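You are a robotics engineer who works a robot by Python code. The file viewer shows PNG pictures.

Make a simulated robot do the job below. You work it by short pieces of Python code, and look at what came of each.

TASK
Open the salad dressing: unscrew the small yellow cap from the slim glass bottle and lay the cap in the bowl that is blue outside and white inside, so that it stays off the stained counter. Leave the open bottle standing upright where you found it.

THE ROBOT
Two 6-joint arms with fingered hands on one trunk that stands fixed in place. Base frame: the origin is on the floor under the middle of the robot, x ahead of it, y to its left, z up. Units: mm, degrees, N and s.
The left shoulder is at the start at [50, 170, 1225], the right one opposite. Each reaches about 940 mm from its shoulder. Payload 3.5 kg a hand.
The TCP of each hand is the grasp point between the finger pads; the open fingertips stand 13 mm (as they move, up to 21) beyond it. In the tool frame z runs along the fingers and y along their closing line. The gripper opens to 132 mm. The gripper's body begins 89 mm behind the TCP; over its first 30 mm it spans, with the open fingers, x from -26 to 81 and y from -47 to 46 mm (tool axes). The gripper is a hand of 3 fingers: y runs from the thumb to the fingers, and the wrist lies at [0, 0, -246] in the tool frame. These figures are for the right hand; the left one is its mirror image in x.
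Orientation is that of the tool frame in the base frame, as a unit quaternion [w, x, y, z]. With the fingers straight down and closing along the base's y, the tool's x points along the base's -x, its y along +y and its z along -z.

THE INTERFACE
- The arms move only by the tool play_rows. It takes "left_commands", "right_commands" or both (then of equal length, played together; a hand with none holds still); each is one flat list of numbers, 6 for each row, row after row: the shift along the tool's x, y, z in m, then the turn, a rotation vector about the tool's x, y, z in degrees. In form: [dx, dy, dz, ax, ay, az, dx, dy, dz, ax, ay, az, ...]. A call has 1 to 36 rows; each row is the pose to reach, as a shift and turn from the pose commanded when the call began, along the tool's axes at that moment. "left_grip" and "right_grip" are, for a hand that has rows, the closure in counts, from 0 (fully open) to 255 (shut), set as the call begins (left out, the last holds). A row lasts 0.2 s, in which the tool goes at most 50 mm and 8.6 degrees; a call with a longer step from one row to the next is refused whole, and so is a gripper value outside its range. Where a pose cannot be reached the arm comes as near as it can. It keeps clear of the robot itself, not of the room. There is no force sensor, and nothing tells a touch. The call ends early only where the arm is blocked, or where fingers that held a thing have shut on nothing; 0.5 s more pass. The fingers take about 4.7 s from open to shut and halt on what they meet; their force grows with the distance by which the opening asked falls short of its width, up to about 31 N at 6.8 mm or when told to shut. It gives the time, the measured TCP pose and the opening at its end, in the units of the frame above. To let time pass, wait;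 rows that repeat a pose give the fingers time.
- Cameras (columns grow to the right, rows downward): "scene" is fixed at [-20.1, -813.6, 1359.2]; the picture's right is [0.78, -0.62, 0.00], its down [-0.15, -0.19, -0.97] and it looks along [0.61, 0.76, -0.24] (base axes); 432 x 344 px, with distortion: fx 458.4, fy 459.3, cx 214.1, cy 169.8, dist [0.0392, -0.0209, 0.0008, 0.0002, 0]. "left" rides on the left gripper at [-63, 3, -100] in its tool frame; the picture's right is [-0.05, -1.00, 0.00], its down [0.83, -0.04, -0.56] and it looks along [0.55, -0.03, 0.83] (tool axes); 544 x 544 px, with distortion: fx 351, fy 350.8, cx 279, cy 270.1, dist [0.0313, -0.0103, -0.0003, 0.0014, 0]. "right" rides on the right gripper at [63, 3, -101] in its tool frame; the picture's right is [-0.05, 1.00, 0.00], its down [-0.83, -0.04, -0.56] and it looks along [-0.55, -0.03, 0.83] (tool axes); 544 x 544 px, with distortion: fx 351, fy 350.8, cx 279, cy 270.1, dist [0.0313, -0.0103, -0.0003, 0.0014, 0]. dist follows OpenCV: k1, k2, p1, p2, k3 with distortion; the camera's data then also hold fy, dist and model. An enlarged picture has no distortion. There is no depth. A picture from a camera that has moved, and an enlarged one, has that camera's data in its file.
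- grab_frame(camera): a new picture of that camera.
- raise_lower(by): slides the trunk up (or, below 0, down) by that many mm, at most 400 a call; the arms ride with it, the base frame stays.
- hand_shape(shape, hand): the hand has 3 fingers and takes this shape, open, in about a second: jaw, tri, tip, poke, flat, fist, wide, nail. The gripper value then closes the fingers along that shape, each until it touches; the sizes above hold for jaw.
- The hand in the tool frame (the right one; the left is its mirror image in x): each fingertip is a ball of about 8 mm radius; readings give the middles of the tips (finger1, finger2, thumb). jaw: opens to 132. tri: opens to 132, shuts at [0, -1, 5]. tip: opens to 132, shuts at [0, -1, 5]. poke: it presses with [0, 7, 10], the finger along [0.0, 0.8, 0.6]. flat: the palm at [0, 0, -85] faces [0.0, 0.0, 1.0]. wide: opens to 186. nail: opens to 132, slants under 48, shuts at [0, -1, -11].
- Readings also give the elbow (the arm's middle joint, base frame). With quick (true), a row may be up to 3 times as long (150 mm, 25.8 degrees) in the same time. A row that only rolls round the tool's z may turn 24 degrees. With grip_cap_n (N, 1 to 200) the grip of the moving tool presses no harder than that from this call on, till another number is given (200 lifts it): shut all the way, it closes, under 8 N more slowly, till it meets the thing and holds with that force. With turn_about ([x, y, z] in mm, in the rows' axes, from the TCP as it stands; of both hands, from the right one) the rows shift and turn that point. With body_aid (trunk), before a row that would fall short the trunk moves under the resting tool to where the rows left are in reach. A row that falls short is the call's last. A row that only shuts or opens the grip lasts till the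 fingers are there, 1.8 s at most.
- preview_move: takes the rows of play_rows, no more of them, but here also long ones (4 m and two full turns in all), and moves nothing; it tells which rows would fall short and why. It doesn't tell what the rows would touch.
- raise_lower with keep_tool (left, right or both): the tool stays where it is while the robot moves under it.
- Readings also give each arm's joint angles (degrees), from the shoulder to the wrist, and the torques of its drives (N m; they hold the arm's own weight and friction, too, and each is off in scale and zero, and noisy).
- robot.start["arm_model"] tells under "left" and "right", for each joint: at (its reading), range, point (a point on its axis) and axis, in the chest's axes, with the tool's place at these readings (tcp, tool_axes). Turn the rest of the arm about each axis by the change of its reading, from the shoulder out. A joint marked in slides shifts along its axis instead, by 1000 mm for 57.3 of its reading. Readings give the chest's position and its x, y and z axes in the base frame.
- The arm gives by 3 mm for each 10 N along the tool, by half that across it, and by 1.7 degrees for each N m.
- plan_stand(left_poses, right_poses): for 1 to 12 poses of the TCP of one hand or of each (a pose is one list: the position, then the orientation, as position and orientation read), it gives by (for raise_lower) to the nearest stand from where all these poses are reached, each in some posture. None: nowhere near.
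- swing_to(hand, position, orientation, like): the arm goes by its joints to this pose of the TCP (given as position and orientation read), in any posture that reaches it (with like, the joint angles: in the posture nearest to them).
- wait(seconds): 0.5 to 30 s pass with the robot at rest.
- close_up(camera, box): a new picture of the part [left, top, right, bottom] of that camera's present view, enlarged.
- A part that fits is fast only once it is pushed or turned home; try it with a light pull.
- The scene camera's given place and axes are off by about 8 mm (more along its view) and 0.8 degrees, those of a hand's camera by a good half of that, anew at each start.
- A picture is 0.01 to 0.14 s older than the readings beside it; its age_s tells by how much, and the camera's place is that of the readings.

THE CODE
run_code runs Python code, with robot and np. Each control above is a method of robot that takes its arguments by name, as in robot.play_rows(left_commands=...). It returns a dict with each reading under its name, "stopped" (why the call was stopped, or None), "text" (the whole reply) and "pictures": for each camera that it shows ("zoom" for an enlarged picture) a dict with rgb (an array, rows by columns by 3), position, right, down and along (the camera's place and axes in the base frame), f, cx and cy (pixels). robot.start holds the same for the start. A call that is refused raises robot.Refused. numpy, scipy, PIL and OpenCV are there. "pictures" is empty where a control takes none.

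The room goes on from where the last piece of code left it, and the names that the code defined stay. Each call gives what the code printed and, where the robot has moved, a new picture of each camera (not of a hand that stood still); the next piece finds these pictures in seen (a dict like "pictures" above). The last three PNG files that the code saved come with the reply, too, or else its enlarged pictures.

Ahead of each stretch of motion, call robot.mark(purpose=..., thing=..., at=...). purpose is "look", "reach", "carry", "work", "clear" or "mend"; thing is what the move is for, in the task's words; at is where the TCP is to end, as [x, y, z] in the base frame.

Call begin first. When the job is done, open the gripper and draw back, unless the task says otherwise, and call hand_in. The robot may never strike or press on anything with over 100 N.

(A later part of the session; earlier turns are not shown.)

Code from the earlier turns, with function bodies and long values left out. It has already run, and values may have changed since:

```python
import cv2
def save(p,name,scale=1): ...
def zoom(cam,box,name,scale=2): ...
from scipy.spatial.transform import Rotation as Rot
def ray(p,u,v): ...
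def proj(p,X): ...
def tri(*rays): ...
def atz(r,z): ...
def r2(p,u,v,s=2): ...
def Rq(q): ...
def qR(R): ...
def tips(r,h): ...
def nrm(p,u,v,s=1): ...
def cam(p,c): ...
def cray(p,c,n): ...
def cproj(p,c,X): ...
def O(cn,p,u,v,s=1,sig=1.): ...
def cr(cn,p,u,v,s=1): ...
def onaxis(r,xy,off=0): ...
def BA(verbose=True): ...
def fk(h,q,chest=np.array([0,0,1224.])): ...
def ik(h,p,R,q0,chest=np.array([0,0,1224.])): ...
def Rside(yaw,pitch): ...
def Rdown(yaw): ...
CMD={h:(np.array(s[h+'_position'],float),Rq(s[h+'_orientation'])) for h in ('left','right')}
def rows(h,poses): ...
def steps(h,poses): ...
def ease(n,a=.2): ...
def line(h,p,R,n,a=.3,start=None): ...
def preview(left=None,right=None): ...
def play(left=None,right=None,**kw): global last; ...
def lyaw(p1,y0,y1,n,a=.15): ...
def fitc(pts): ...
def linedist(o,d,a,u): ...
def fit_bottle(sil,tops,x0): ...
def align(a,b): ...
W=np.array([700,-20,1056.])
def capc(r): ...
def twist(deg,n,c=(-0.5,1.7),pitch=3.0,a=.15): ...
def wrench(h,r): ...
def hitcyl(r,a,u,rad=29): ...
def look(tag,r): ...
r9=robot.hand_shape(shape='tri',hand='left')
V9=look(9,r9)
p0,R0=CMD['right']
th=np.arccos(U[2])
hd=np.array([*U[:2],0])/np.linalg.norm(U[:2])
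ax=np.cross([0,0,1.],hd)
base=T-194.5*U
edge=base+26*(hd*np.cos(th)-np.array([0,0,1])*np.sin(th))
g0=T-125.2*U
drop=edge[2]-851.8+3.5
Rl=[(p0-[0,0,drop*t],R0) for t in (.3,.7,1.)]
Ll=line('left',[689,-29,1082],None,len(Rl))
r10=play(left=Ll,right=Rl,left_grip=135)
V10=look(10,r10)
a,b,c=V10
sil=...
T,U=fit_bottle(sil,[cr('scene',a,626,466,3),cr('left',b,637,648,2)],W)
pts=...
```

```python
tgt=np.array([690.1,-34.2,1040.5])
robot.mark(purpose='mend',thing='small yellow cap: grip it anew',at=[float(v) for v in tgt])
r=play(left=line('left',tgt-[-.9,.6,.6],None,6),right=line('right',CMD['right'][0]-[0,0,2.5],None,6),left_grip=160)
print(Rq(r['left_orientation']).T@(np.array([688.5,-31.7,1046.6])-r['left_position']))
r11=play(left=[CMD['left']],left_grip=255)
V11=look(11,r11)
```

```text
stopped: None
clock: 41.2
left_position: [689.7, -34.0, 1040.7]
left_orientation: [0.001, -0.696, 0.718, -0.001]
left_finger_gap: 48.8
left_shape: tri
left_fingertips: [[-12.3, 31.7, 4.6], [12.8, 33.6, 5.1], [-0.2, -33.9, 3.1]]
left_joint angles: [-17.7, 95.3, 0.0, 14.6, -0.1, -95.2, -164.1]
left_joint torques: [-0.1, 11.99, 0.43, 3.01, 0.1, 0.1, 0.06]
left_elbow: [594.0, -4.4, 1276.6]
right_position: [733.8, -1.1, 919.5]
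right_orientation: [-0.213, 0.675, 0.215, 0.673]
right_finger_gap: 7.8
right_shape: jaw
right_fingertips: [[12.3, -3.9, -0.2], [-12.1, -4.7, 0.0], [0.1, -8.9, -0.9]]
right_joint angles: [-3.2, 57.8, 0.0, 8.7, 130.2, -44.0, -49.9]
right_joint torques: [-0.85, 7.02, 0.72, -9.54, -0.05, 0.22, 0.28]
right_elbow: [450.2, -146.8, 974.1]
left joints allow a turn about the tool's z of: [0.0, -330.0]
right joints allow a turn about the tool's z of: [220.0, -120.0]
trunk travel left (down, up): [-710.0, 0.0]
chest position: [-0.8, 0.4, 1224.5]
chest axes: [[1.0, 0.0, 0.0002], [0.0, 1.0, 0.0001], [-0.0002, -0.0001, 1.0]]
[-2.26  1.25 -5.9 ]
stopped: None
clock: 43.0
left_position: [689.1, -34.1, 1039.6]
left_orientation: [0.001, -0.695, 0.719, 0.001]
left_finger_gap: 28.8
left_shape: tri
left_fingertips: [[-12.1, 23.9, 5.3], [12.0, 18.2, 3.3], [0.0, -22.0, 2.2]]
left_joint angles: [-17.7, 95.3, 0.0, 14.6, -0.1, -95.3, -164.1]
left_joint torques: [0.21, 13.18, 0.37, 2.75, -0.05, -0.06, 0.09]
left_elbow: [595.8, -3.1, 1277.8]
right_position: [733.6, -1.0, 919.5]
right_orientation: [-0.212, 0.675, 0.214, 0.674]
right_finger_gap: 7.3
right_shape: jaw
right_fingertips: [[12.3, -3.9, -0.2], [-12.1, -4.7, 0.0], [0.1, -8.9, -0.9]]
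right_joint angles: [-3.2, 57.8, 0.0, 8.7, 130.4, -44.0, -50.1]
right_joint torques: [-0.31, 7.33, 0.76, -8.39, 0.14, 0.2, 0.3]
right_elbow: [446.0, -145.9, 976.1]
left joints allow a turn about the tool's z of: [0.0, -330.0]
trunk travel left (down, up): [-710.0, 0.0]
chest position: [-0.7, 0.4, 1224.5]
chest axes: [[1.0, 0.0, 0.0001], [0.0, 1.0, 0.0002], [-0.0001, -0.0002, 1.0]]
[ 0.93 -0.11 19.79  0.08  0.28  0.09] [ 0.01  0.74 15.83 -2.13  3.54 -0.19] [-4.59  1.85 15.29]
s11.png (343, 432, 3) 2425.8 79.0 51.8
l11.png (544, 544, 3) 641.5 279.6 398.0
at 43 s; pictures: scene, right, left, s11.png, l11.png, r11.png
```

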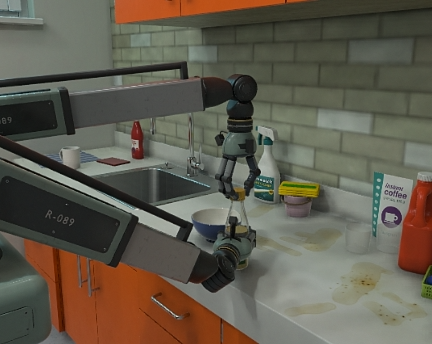

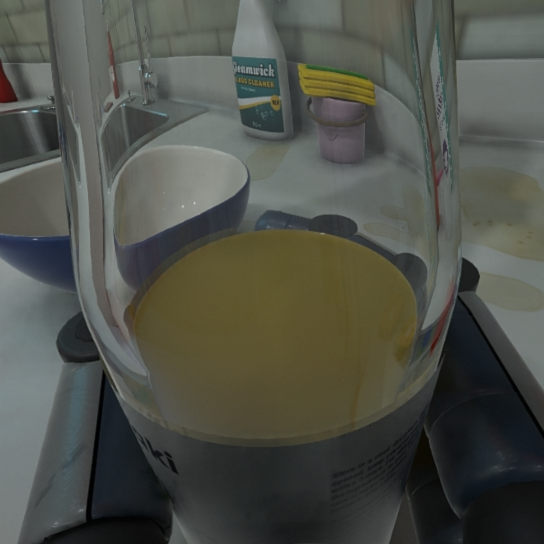

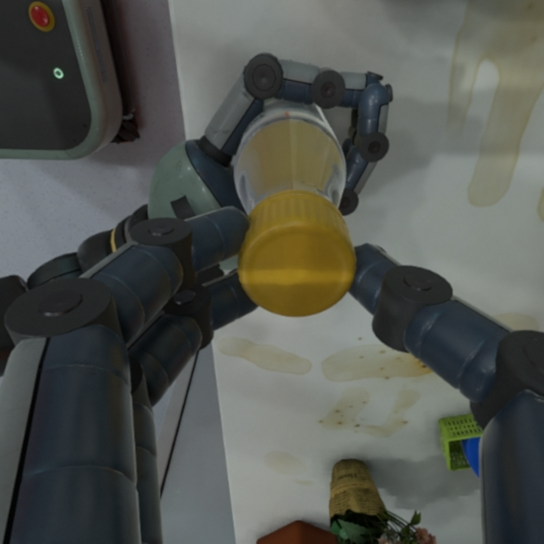

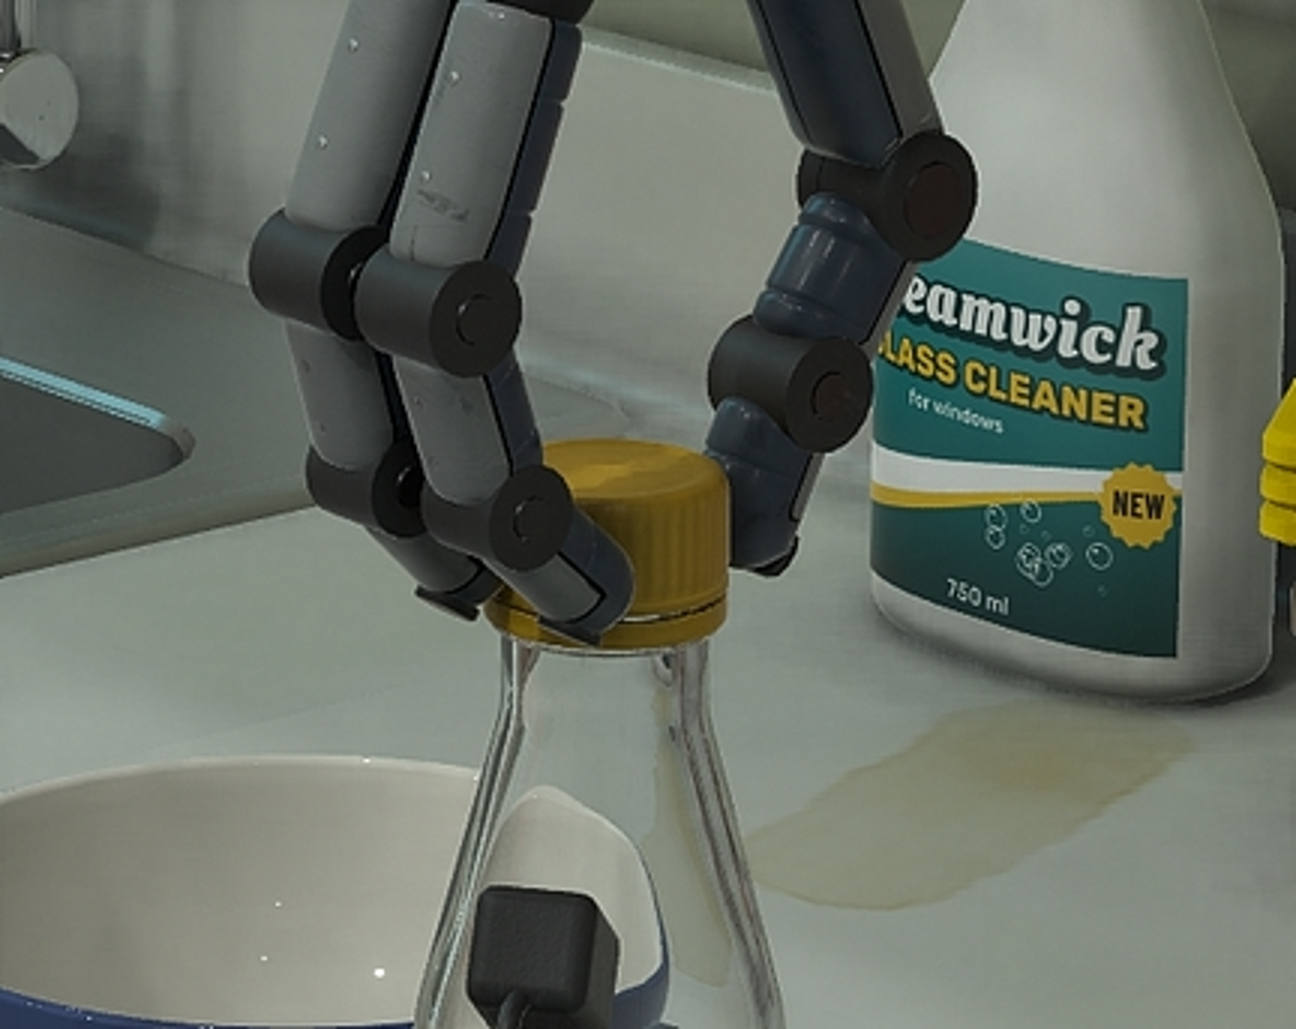

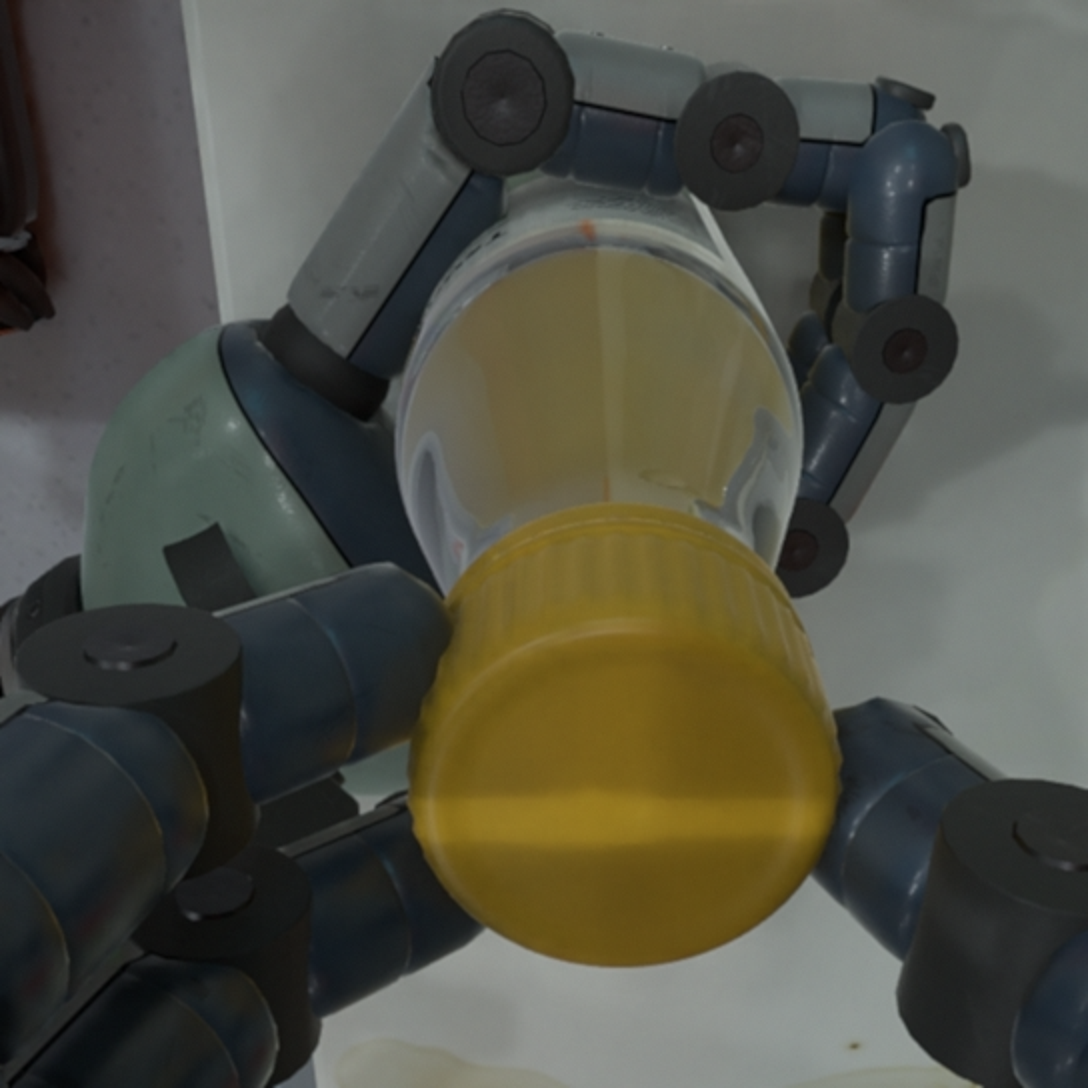

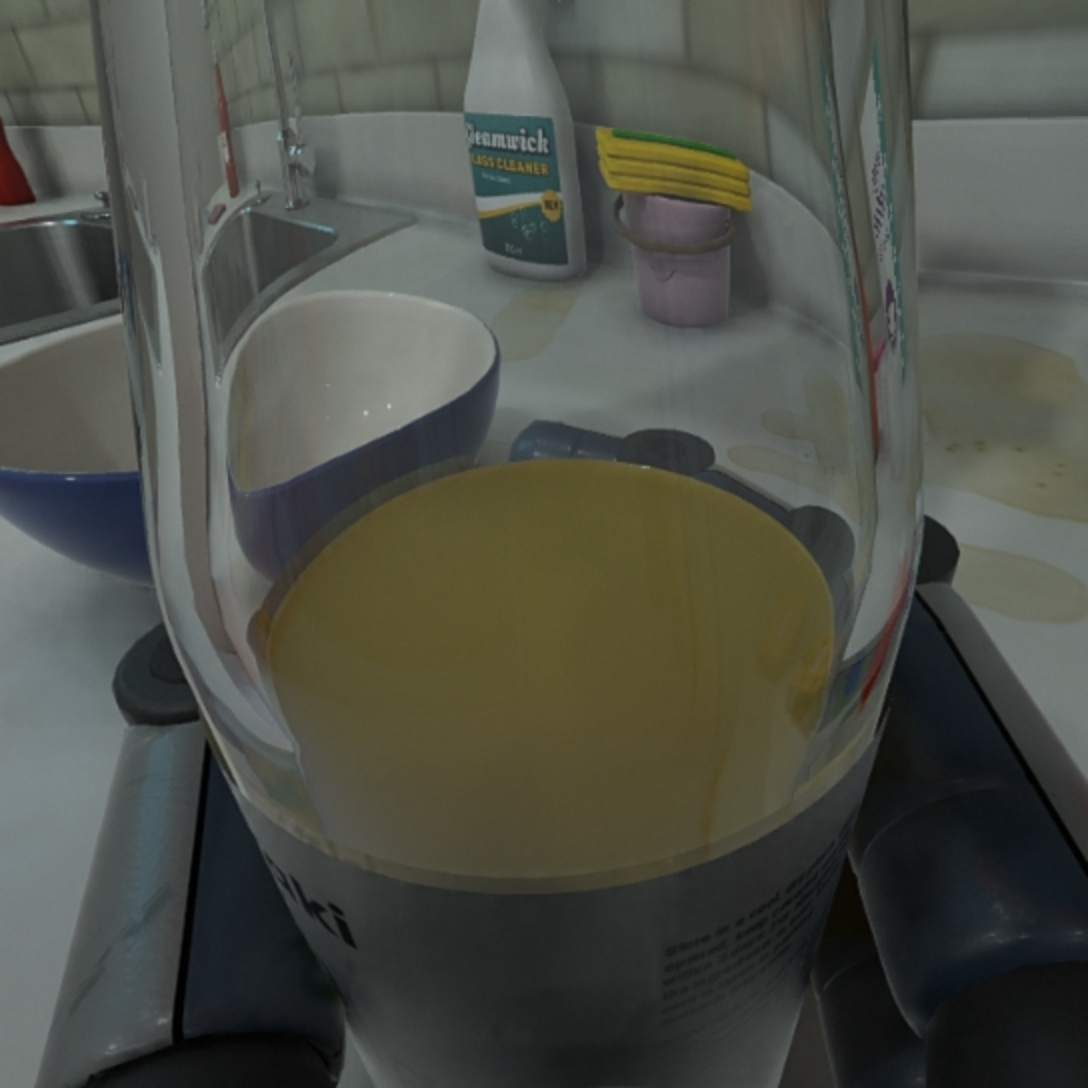

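```python
import io,contextlib
def qplay(**kw):
    with contextlib.redirect_stdout(io.StringIO()): r=play(**kw)
    print('stop',r['stopped'],'q7',r['left_joint angles'][6],'tq7',r['left_joint torques'][6],'capc',capc(r),'gapL',r['left_finger_gap'],'gapR',r['right_finger_gap'],'\n  L',r['left_position'],wrench('left',r),'\n  R',r['right_position'],wrench('right',r))
    return r
def snap():
    a=robot.close_up(camera='left',box=[205,165,385,345])['pictures']['zoom']
    b=robot.grab_frame(camera='right')['pictures']['right']
    c=robot.close_up(camera='scene',box=[203,168,275,225])['pictures']['zoom']
    return a,b,c
def sheet(H,name):
    save(np.vstack([np.hstack([h[0]['rgb'] for h in H]),np.hstack([h[1]['rgb'][300:] for h in H]),np.hstack([cv2.resize(h[2]['rgb'],(544,432),interpolation=cv2.INTER_CUBIC) for h in H])]),name)
H=[snap()]
robot.mark(purpose='work',thing='unscrew the small yellow cap',at=[688,-32,1042])
r=qplay(left=twist(10,3,c=(-3.5,1.7),pitch=2,a=.3));H.append(snap())
sheet(H,'h.png')
```

```text
stop None q7 -155.3 tq7 0.69 capc [-4.01  2.01 15.34] gapL 28.6 gapR 7.3 
  L [689.6, -34.1, 1039.7] [ 1.25 -1.01 20.38 -0.04  0.28  0.69] 
  R [734.6, -1.2, 918.0] [ 0.91  0.52 16.68 -2.35  3.49 -0.21]
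at 44 s; pictures: scene, right, left, h.png
```

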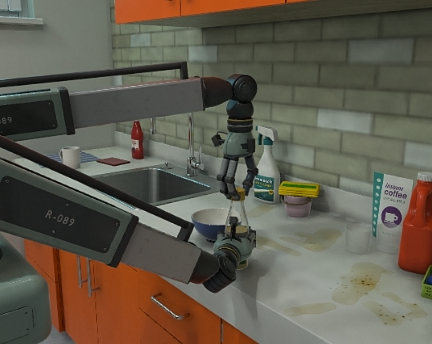

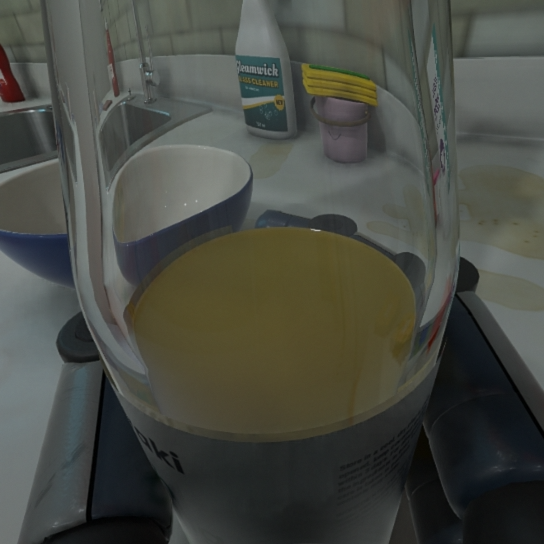

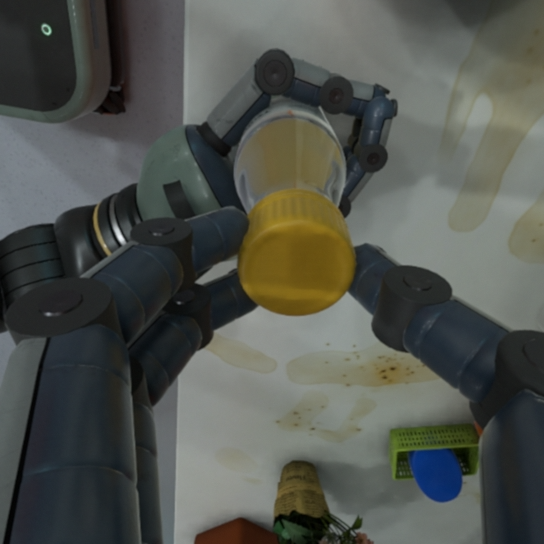

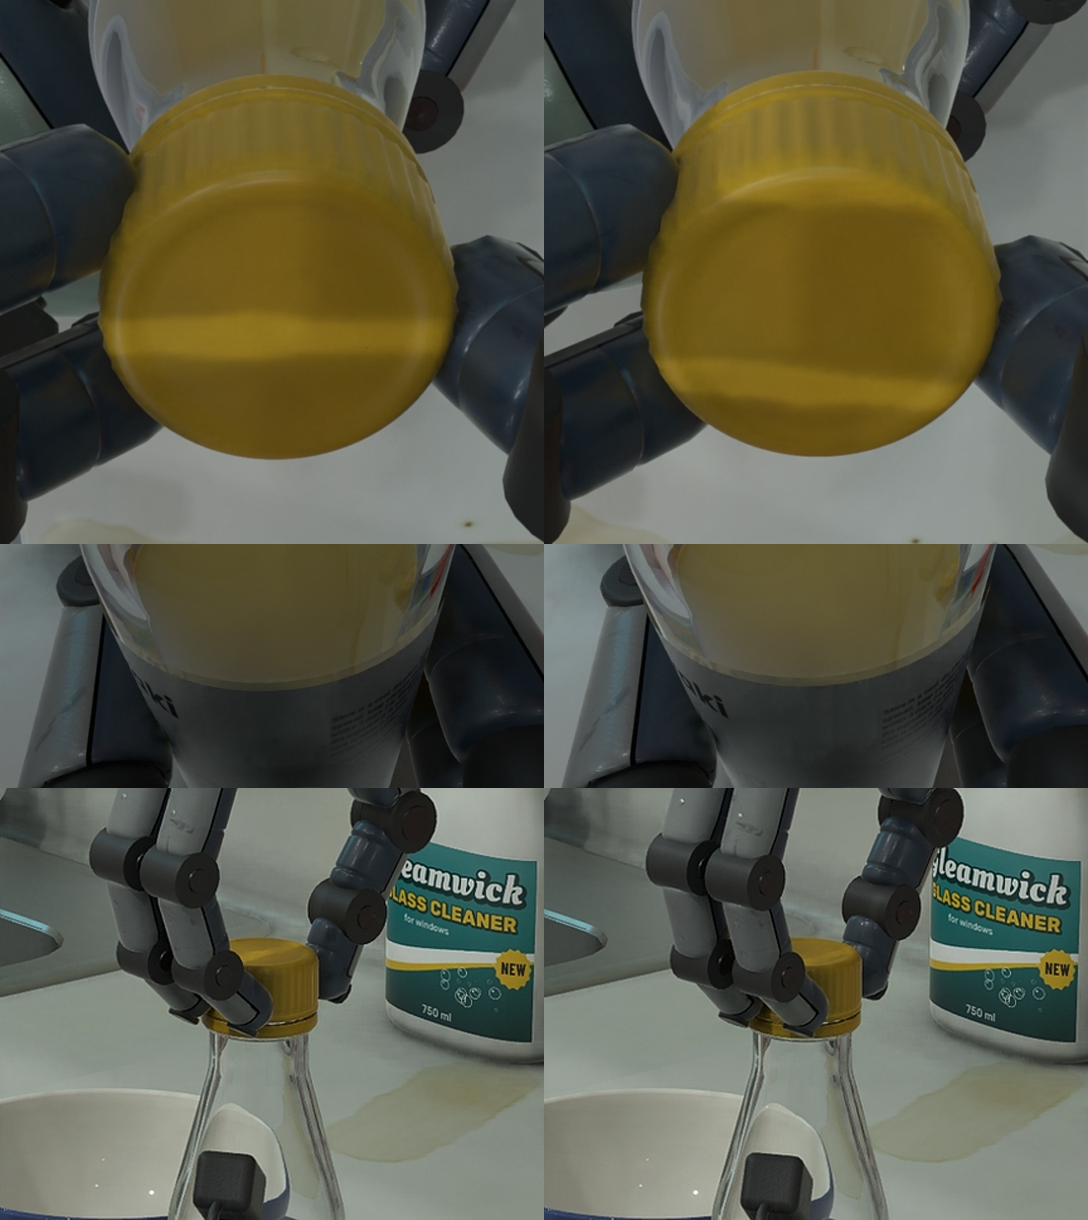

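```python
r=qplay(left=twist(13,3,c=(-3.5,1.7),pitch=2,a=.3));H.append(snap())
sheet(H[-3:],'h.png')
def ribs(H,name):
    ims=[]
    for h in H:
        g=h[0]['rgb'][60:200,100:460].astype(float)[...,:2].mean(2)
        g=cv2.GaussianBlur(g,(0,0),1)-cv2.GaussianBlur(g,(0,0),9)
        ims.append(np.clip(128+g*14,0,255).astype(np.uint8))
    save(np.vstack(ims),name,2.5)
ribs(H[-3:],'ribs.png')
```

```text
stop None q7 -142.5 tq7 0.79 capc [-5.13  1.71 15.26] gapL 27.9 gapR 7.0 
  L [691.6, -33.7, 1040.3] [-0.95 -1.1  19.46 -0.05 -0.01  0.79] 
  R [731.5, 0.0, 917.2] [ 2.91  1.08 17.61 -2.45  3.32 -0.55]
at 45 s; pictures: scene, right, left, h.png, ribs.png
```

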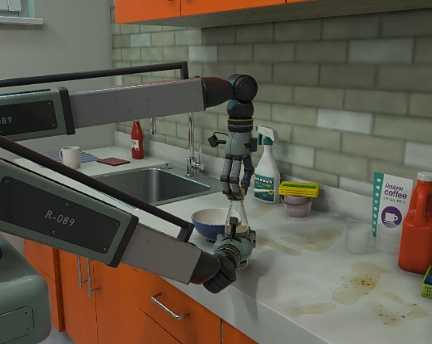

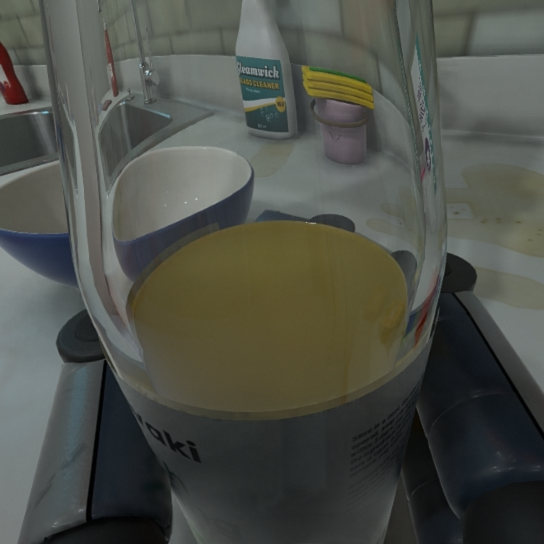

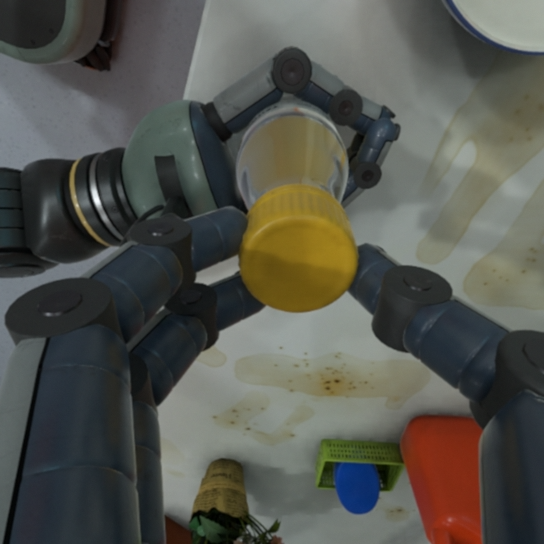

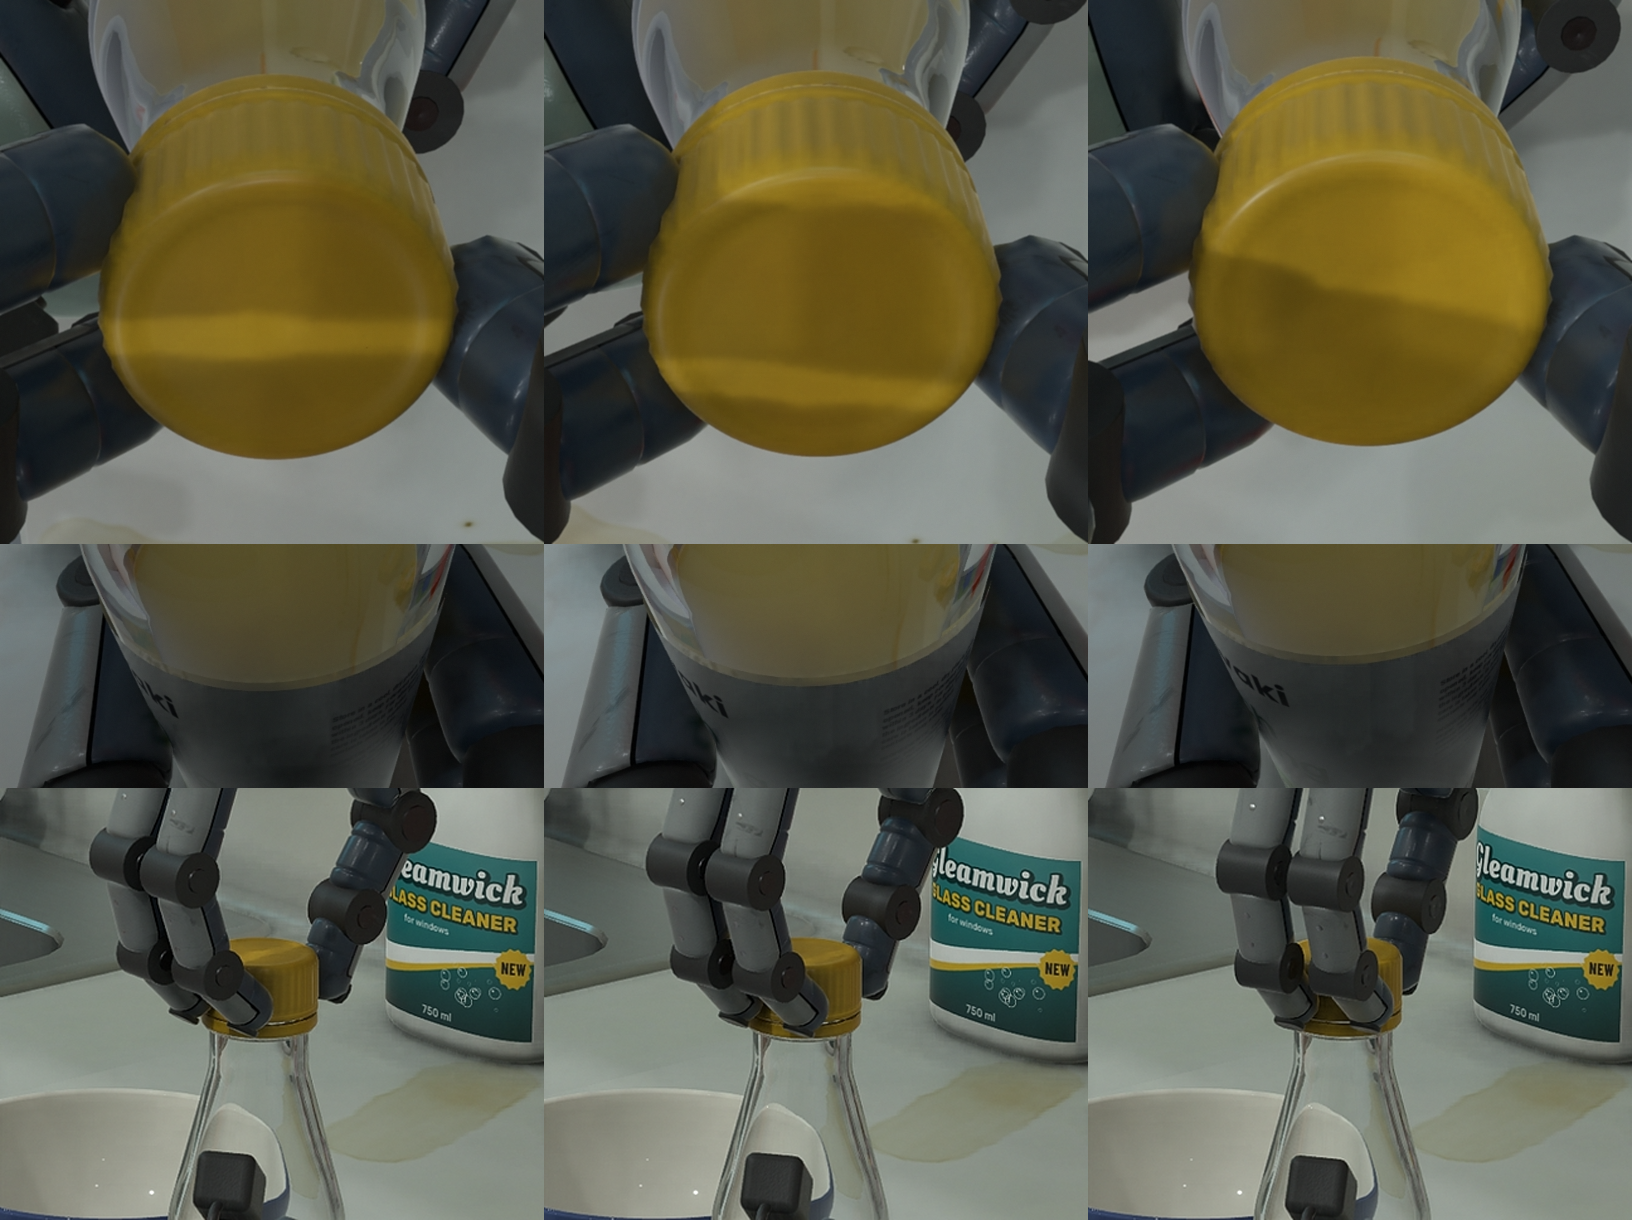

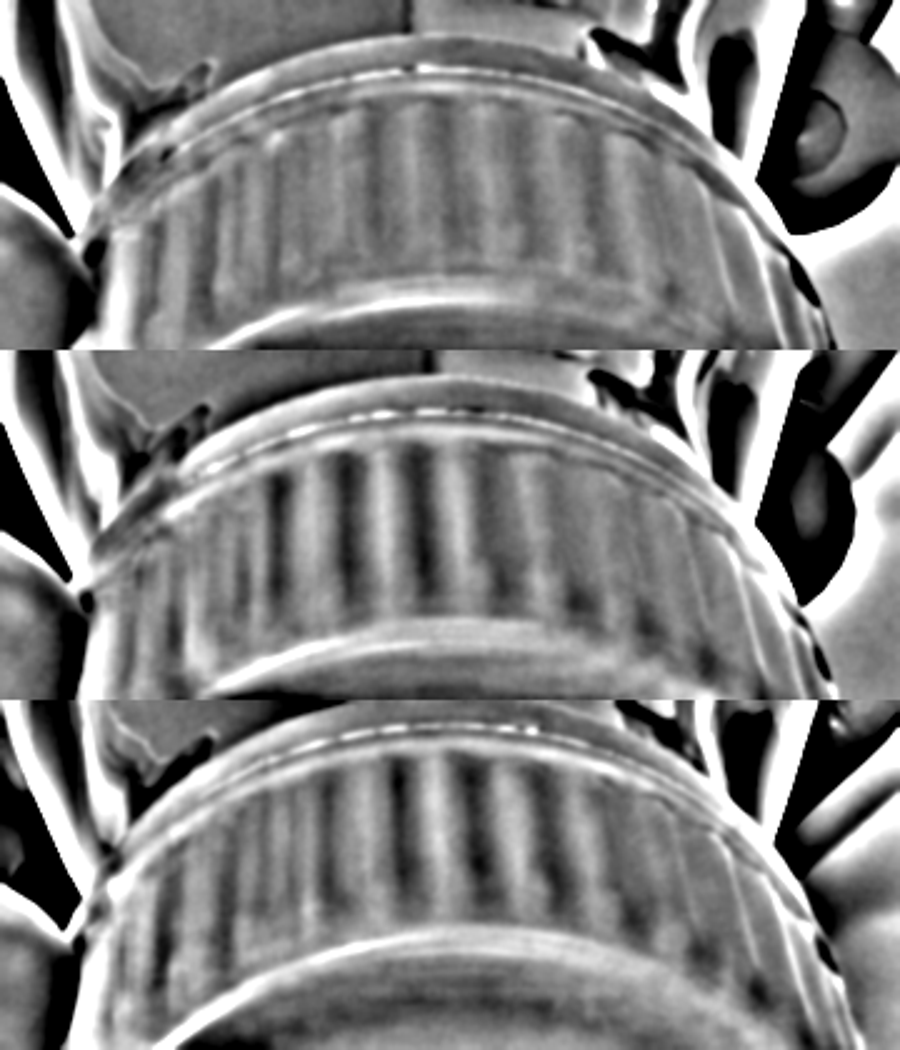

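```python
r12=r
g=robot.grab_frame(camera='left');print(g.keys())
r=robot.wait(seconds=0.5);print(r['text'])
print(r12['left_fingertips'],r12['right_fingertips'])
H.append(snap());sheet(H[-3:],'h.png');ribs(H[-4:],'ribs.png')
```

```text
dict_keys(['stopped', 'text', 'taken', 'pictures'])
clock: 45.6
left_position: [691.5, -33.7, 1040.3]
left_orientation: [0.001, 0.819, -0.574, 0.0]
left_finger_gap: 27.9
left_shape: tri
left_fingertips: [[-12.1, 23.9, 5.3], [12.4, 17.0, 4.7], [0.0, -22.0, 2.2]]
left_joint angles: [-17.6, 95.3, 0.0, 14.6, 0.0, -95.2, -142.5]
left_joint torques: [-0.06, 12.99, 0.34, 0.97, 0.32, -0.19, 0.71]
left_elbow: [596.4, 0.8, 1277.2]
right_position: [731.4, -0.1, 917.2]
right_orientation: [-0.223, 0.674, 0.217, 0.67]
right_finger_gap: 7.0
right_shape: jaw
right_fingertips: [[12.2, -4.2, -0.2], [-12.1, -4.7, 0.0], [0.1, -8.9, -0.9]]
right_joint angles: [-2.9, 57.7, 0.0, 8.8, 129.0, -44.9, -48.4]
right_joint torques: [0.1, 9.93, 0.79, -7.44, 0.5, 0.41, -0.08]
right_elbow: [450.0, -148.4, 972.7]
trunk travel left (down, up): [-710.0, 0.0]
chest position: [-0.7, 0.4, 1224.5]
chest axes: [[1.0, 0.0, 0.0001], [0.0, 1.0, 0.0001], [-0.0001, -0.0001, 1.0]]
[[-12.1, 23.9, 5.3], [12.4, 17.0, 4.7], [0.0, -22.0, 2.2]] [[12.2, -4.2, -0.2], [-12.1, -4.7, 0.0], [0.1, -8.9, -0.9]]
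at 46 s; pictures: scene, h.png, ribs.png
```

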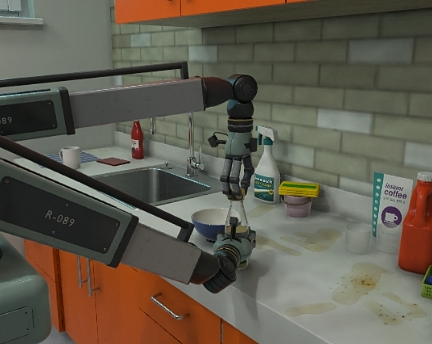

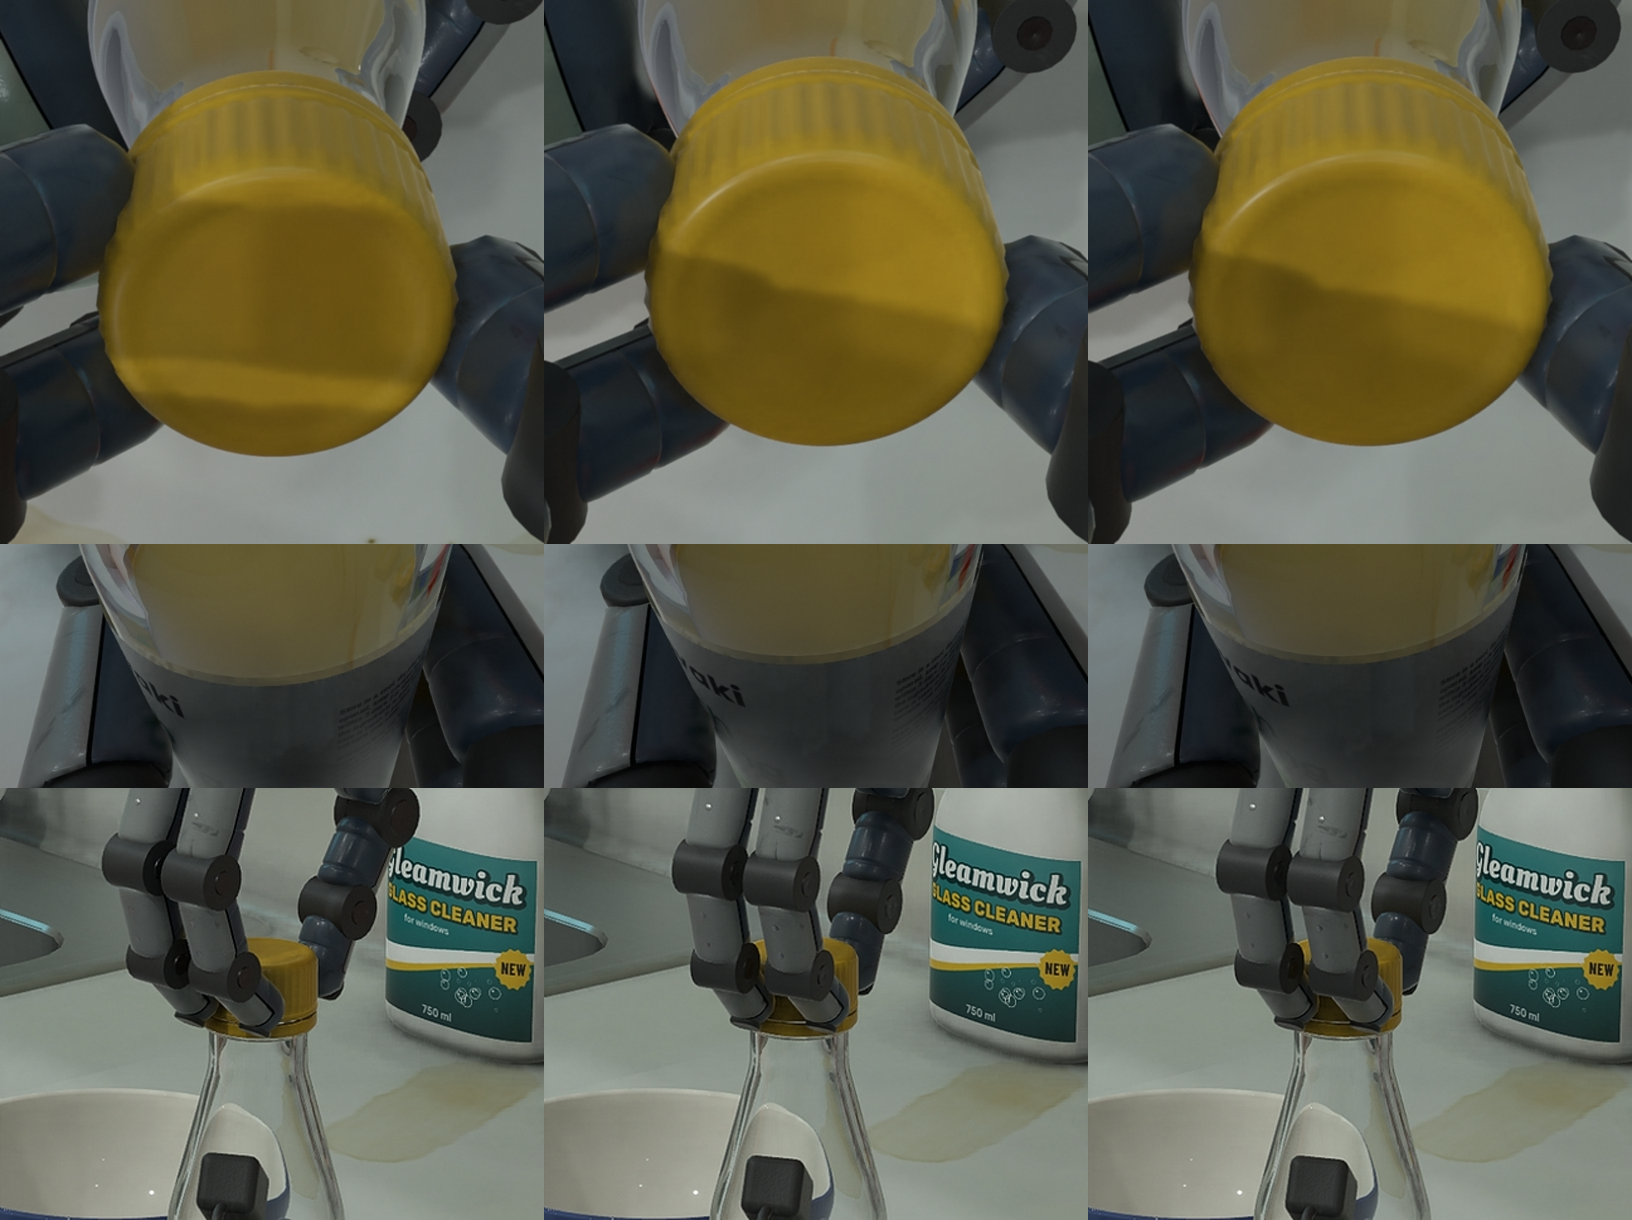

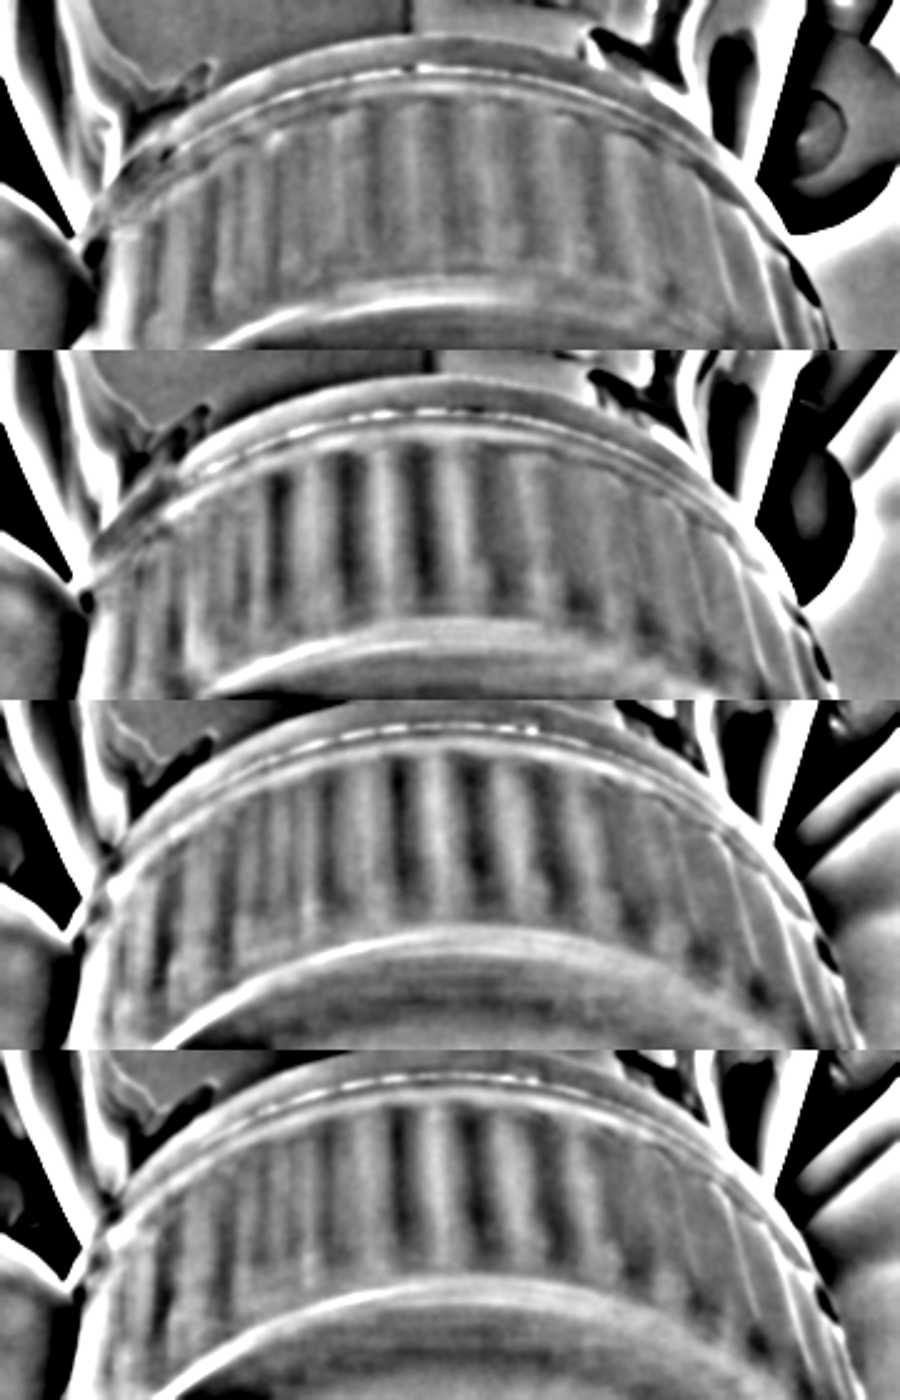

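```python
robot.mark(purpose='mend',thing='small yellow cap: grip its upper rim to press and turn',at=[690,-32,1057])
r=qplay(left=[CMD['left']],left_grip=170)
RE=Rdown(-272)@Rot.from_euler('x',-1.5,degrees=True).as_matrix()
print('thumb lower by',-(RE@np.array([0,-45,0]))[2])
r=qplay(left=line('left',np.array([690.2,-31.7,1064])-[-.9,.6,.6],RE,6))
r13=qplay(left=[CMD['left']],left_grip=199)
print(r13['left_fingertips'])
V13=look(13,r13)
z13=zoom('left',[205,165,385,345],'z13.png')
save(V13[0],'s13b.png',3)
```

```text
stop None q7 -141.4 tq7 0.08 capc [-1.37  0.83 23.4 ] gapL 44.3 gapR 6.4 
  L [691.7, -34.1, 1041.0] [ 1.75 -0.9  18.77  0.14  0.39  0.08] 
  R [733.1, -1.3, 917.5] [ 0.96  1.76 18.92 -2.58  3.47 -0.35]
thumb lower by 1.1779626738542917
stop None q7 -164.3 tq7 0.05 capc [ 0.58  1.24 23.74] gapL 44.3 gapR 6.3 
  L [690.2, -33.8, 1064.3] [ 1.57 -0.66 18.55  0.05  0.27  0.05] 
  R [733.1, -1.3, 917.5] [ 1.56  1.56 18.66 -2.53  3.4  -0.16]
stop None q7 -164.3 tq7 0.04 capc [ 0.08  2.27 15.47] gapL 28.5 gapR 5.8 
  L [690.2, -33.8, 1064.1] [ 1.73 -0.77 18.69  0.09  0.31  0.04] 
  R [733.1, -1.3, 917.5] [ 1.1   1.67 18.73 -2.53  3.42 -0.24]
[[-12.3, 22.2, 5.4], [12.3, 22.3, 4.5], [0.0, -22.2, 4.2]]
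[ 1.73 -0.77 18.69  0.09  0.31  0.04] [ 1.1   1.67 18.73 -2.53  3.42 -0.24] [ 0.08  2.27 15.47]
s13.png (343, 432, 3) 2425.8 79.0 51.8
l13.png (544, 544, 3) 641.5 279.6 398.0
z13.png (544, 544, 3) 1062.5 224.1 317.3
at 50 s; pictures: scene, left, r13.png, z13.png, s13b.png
```

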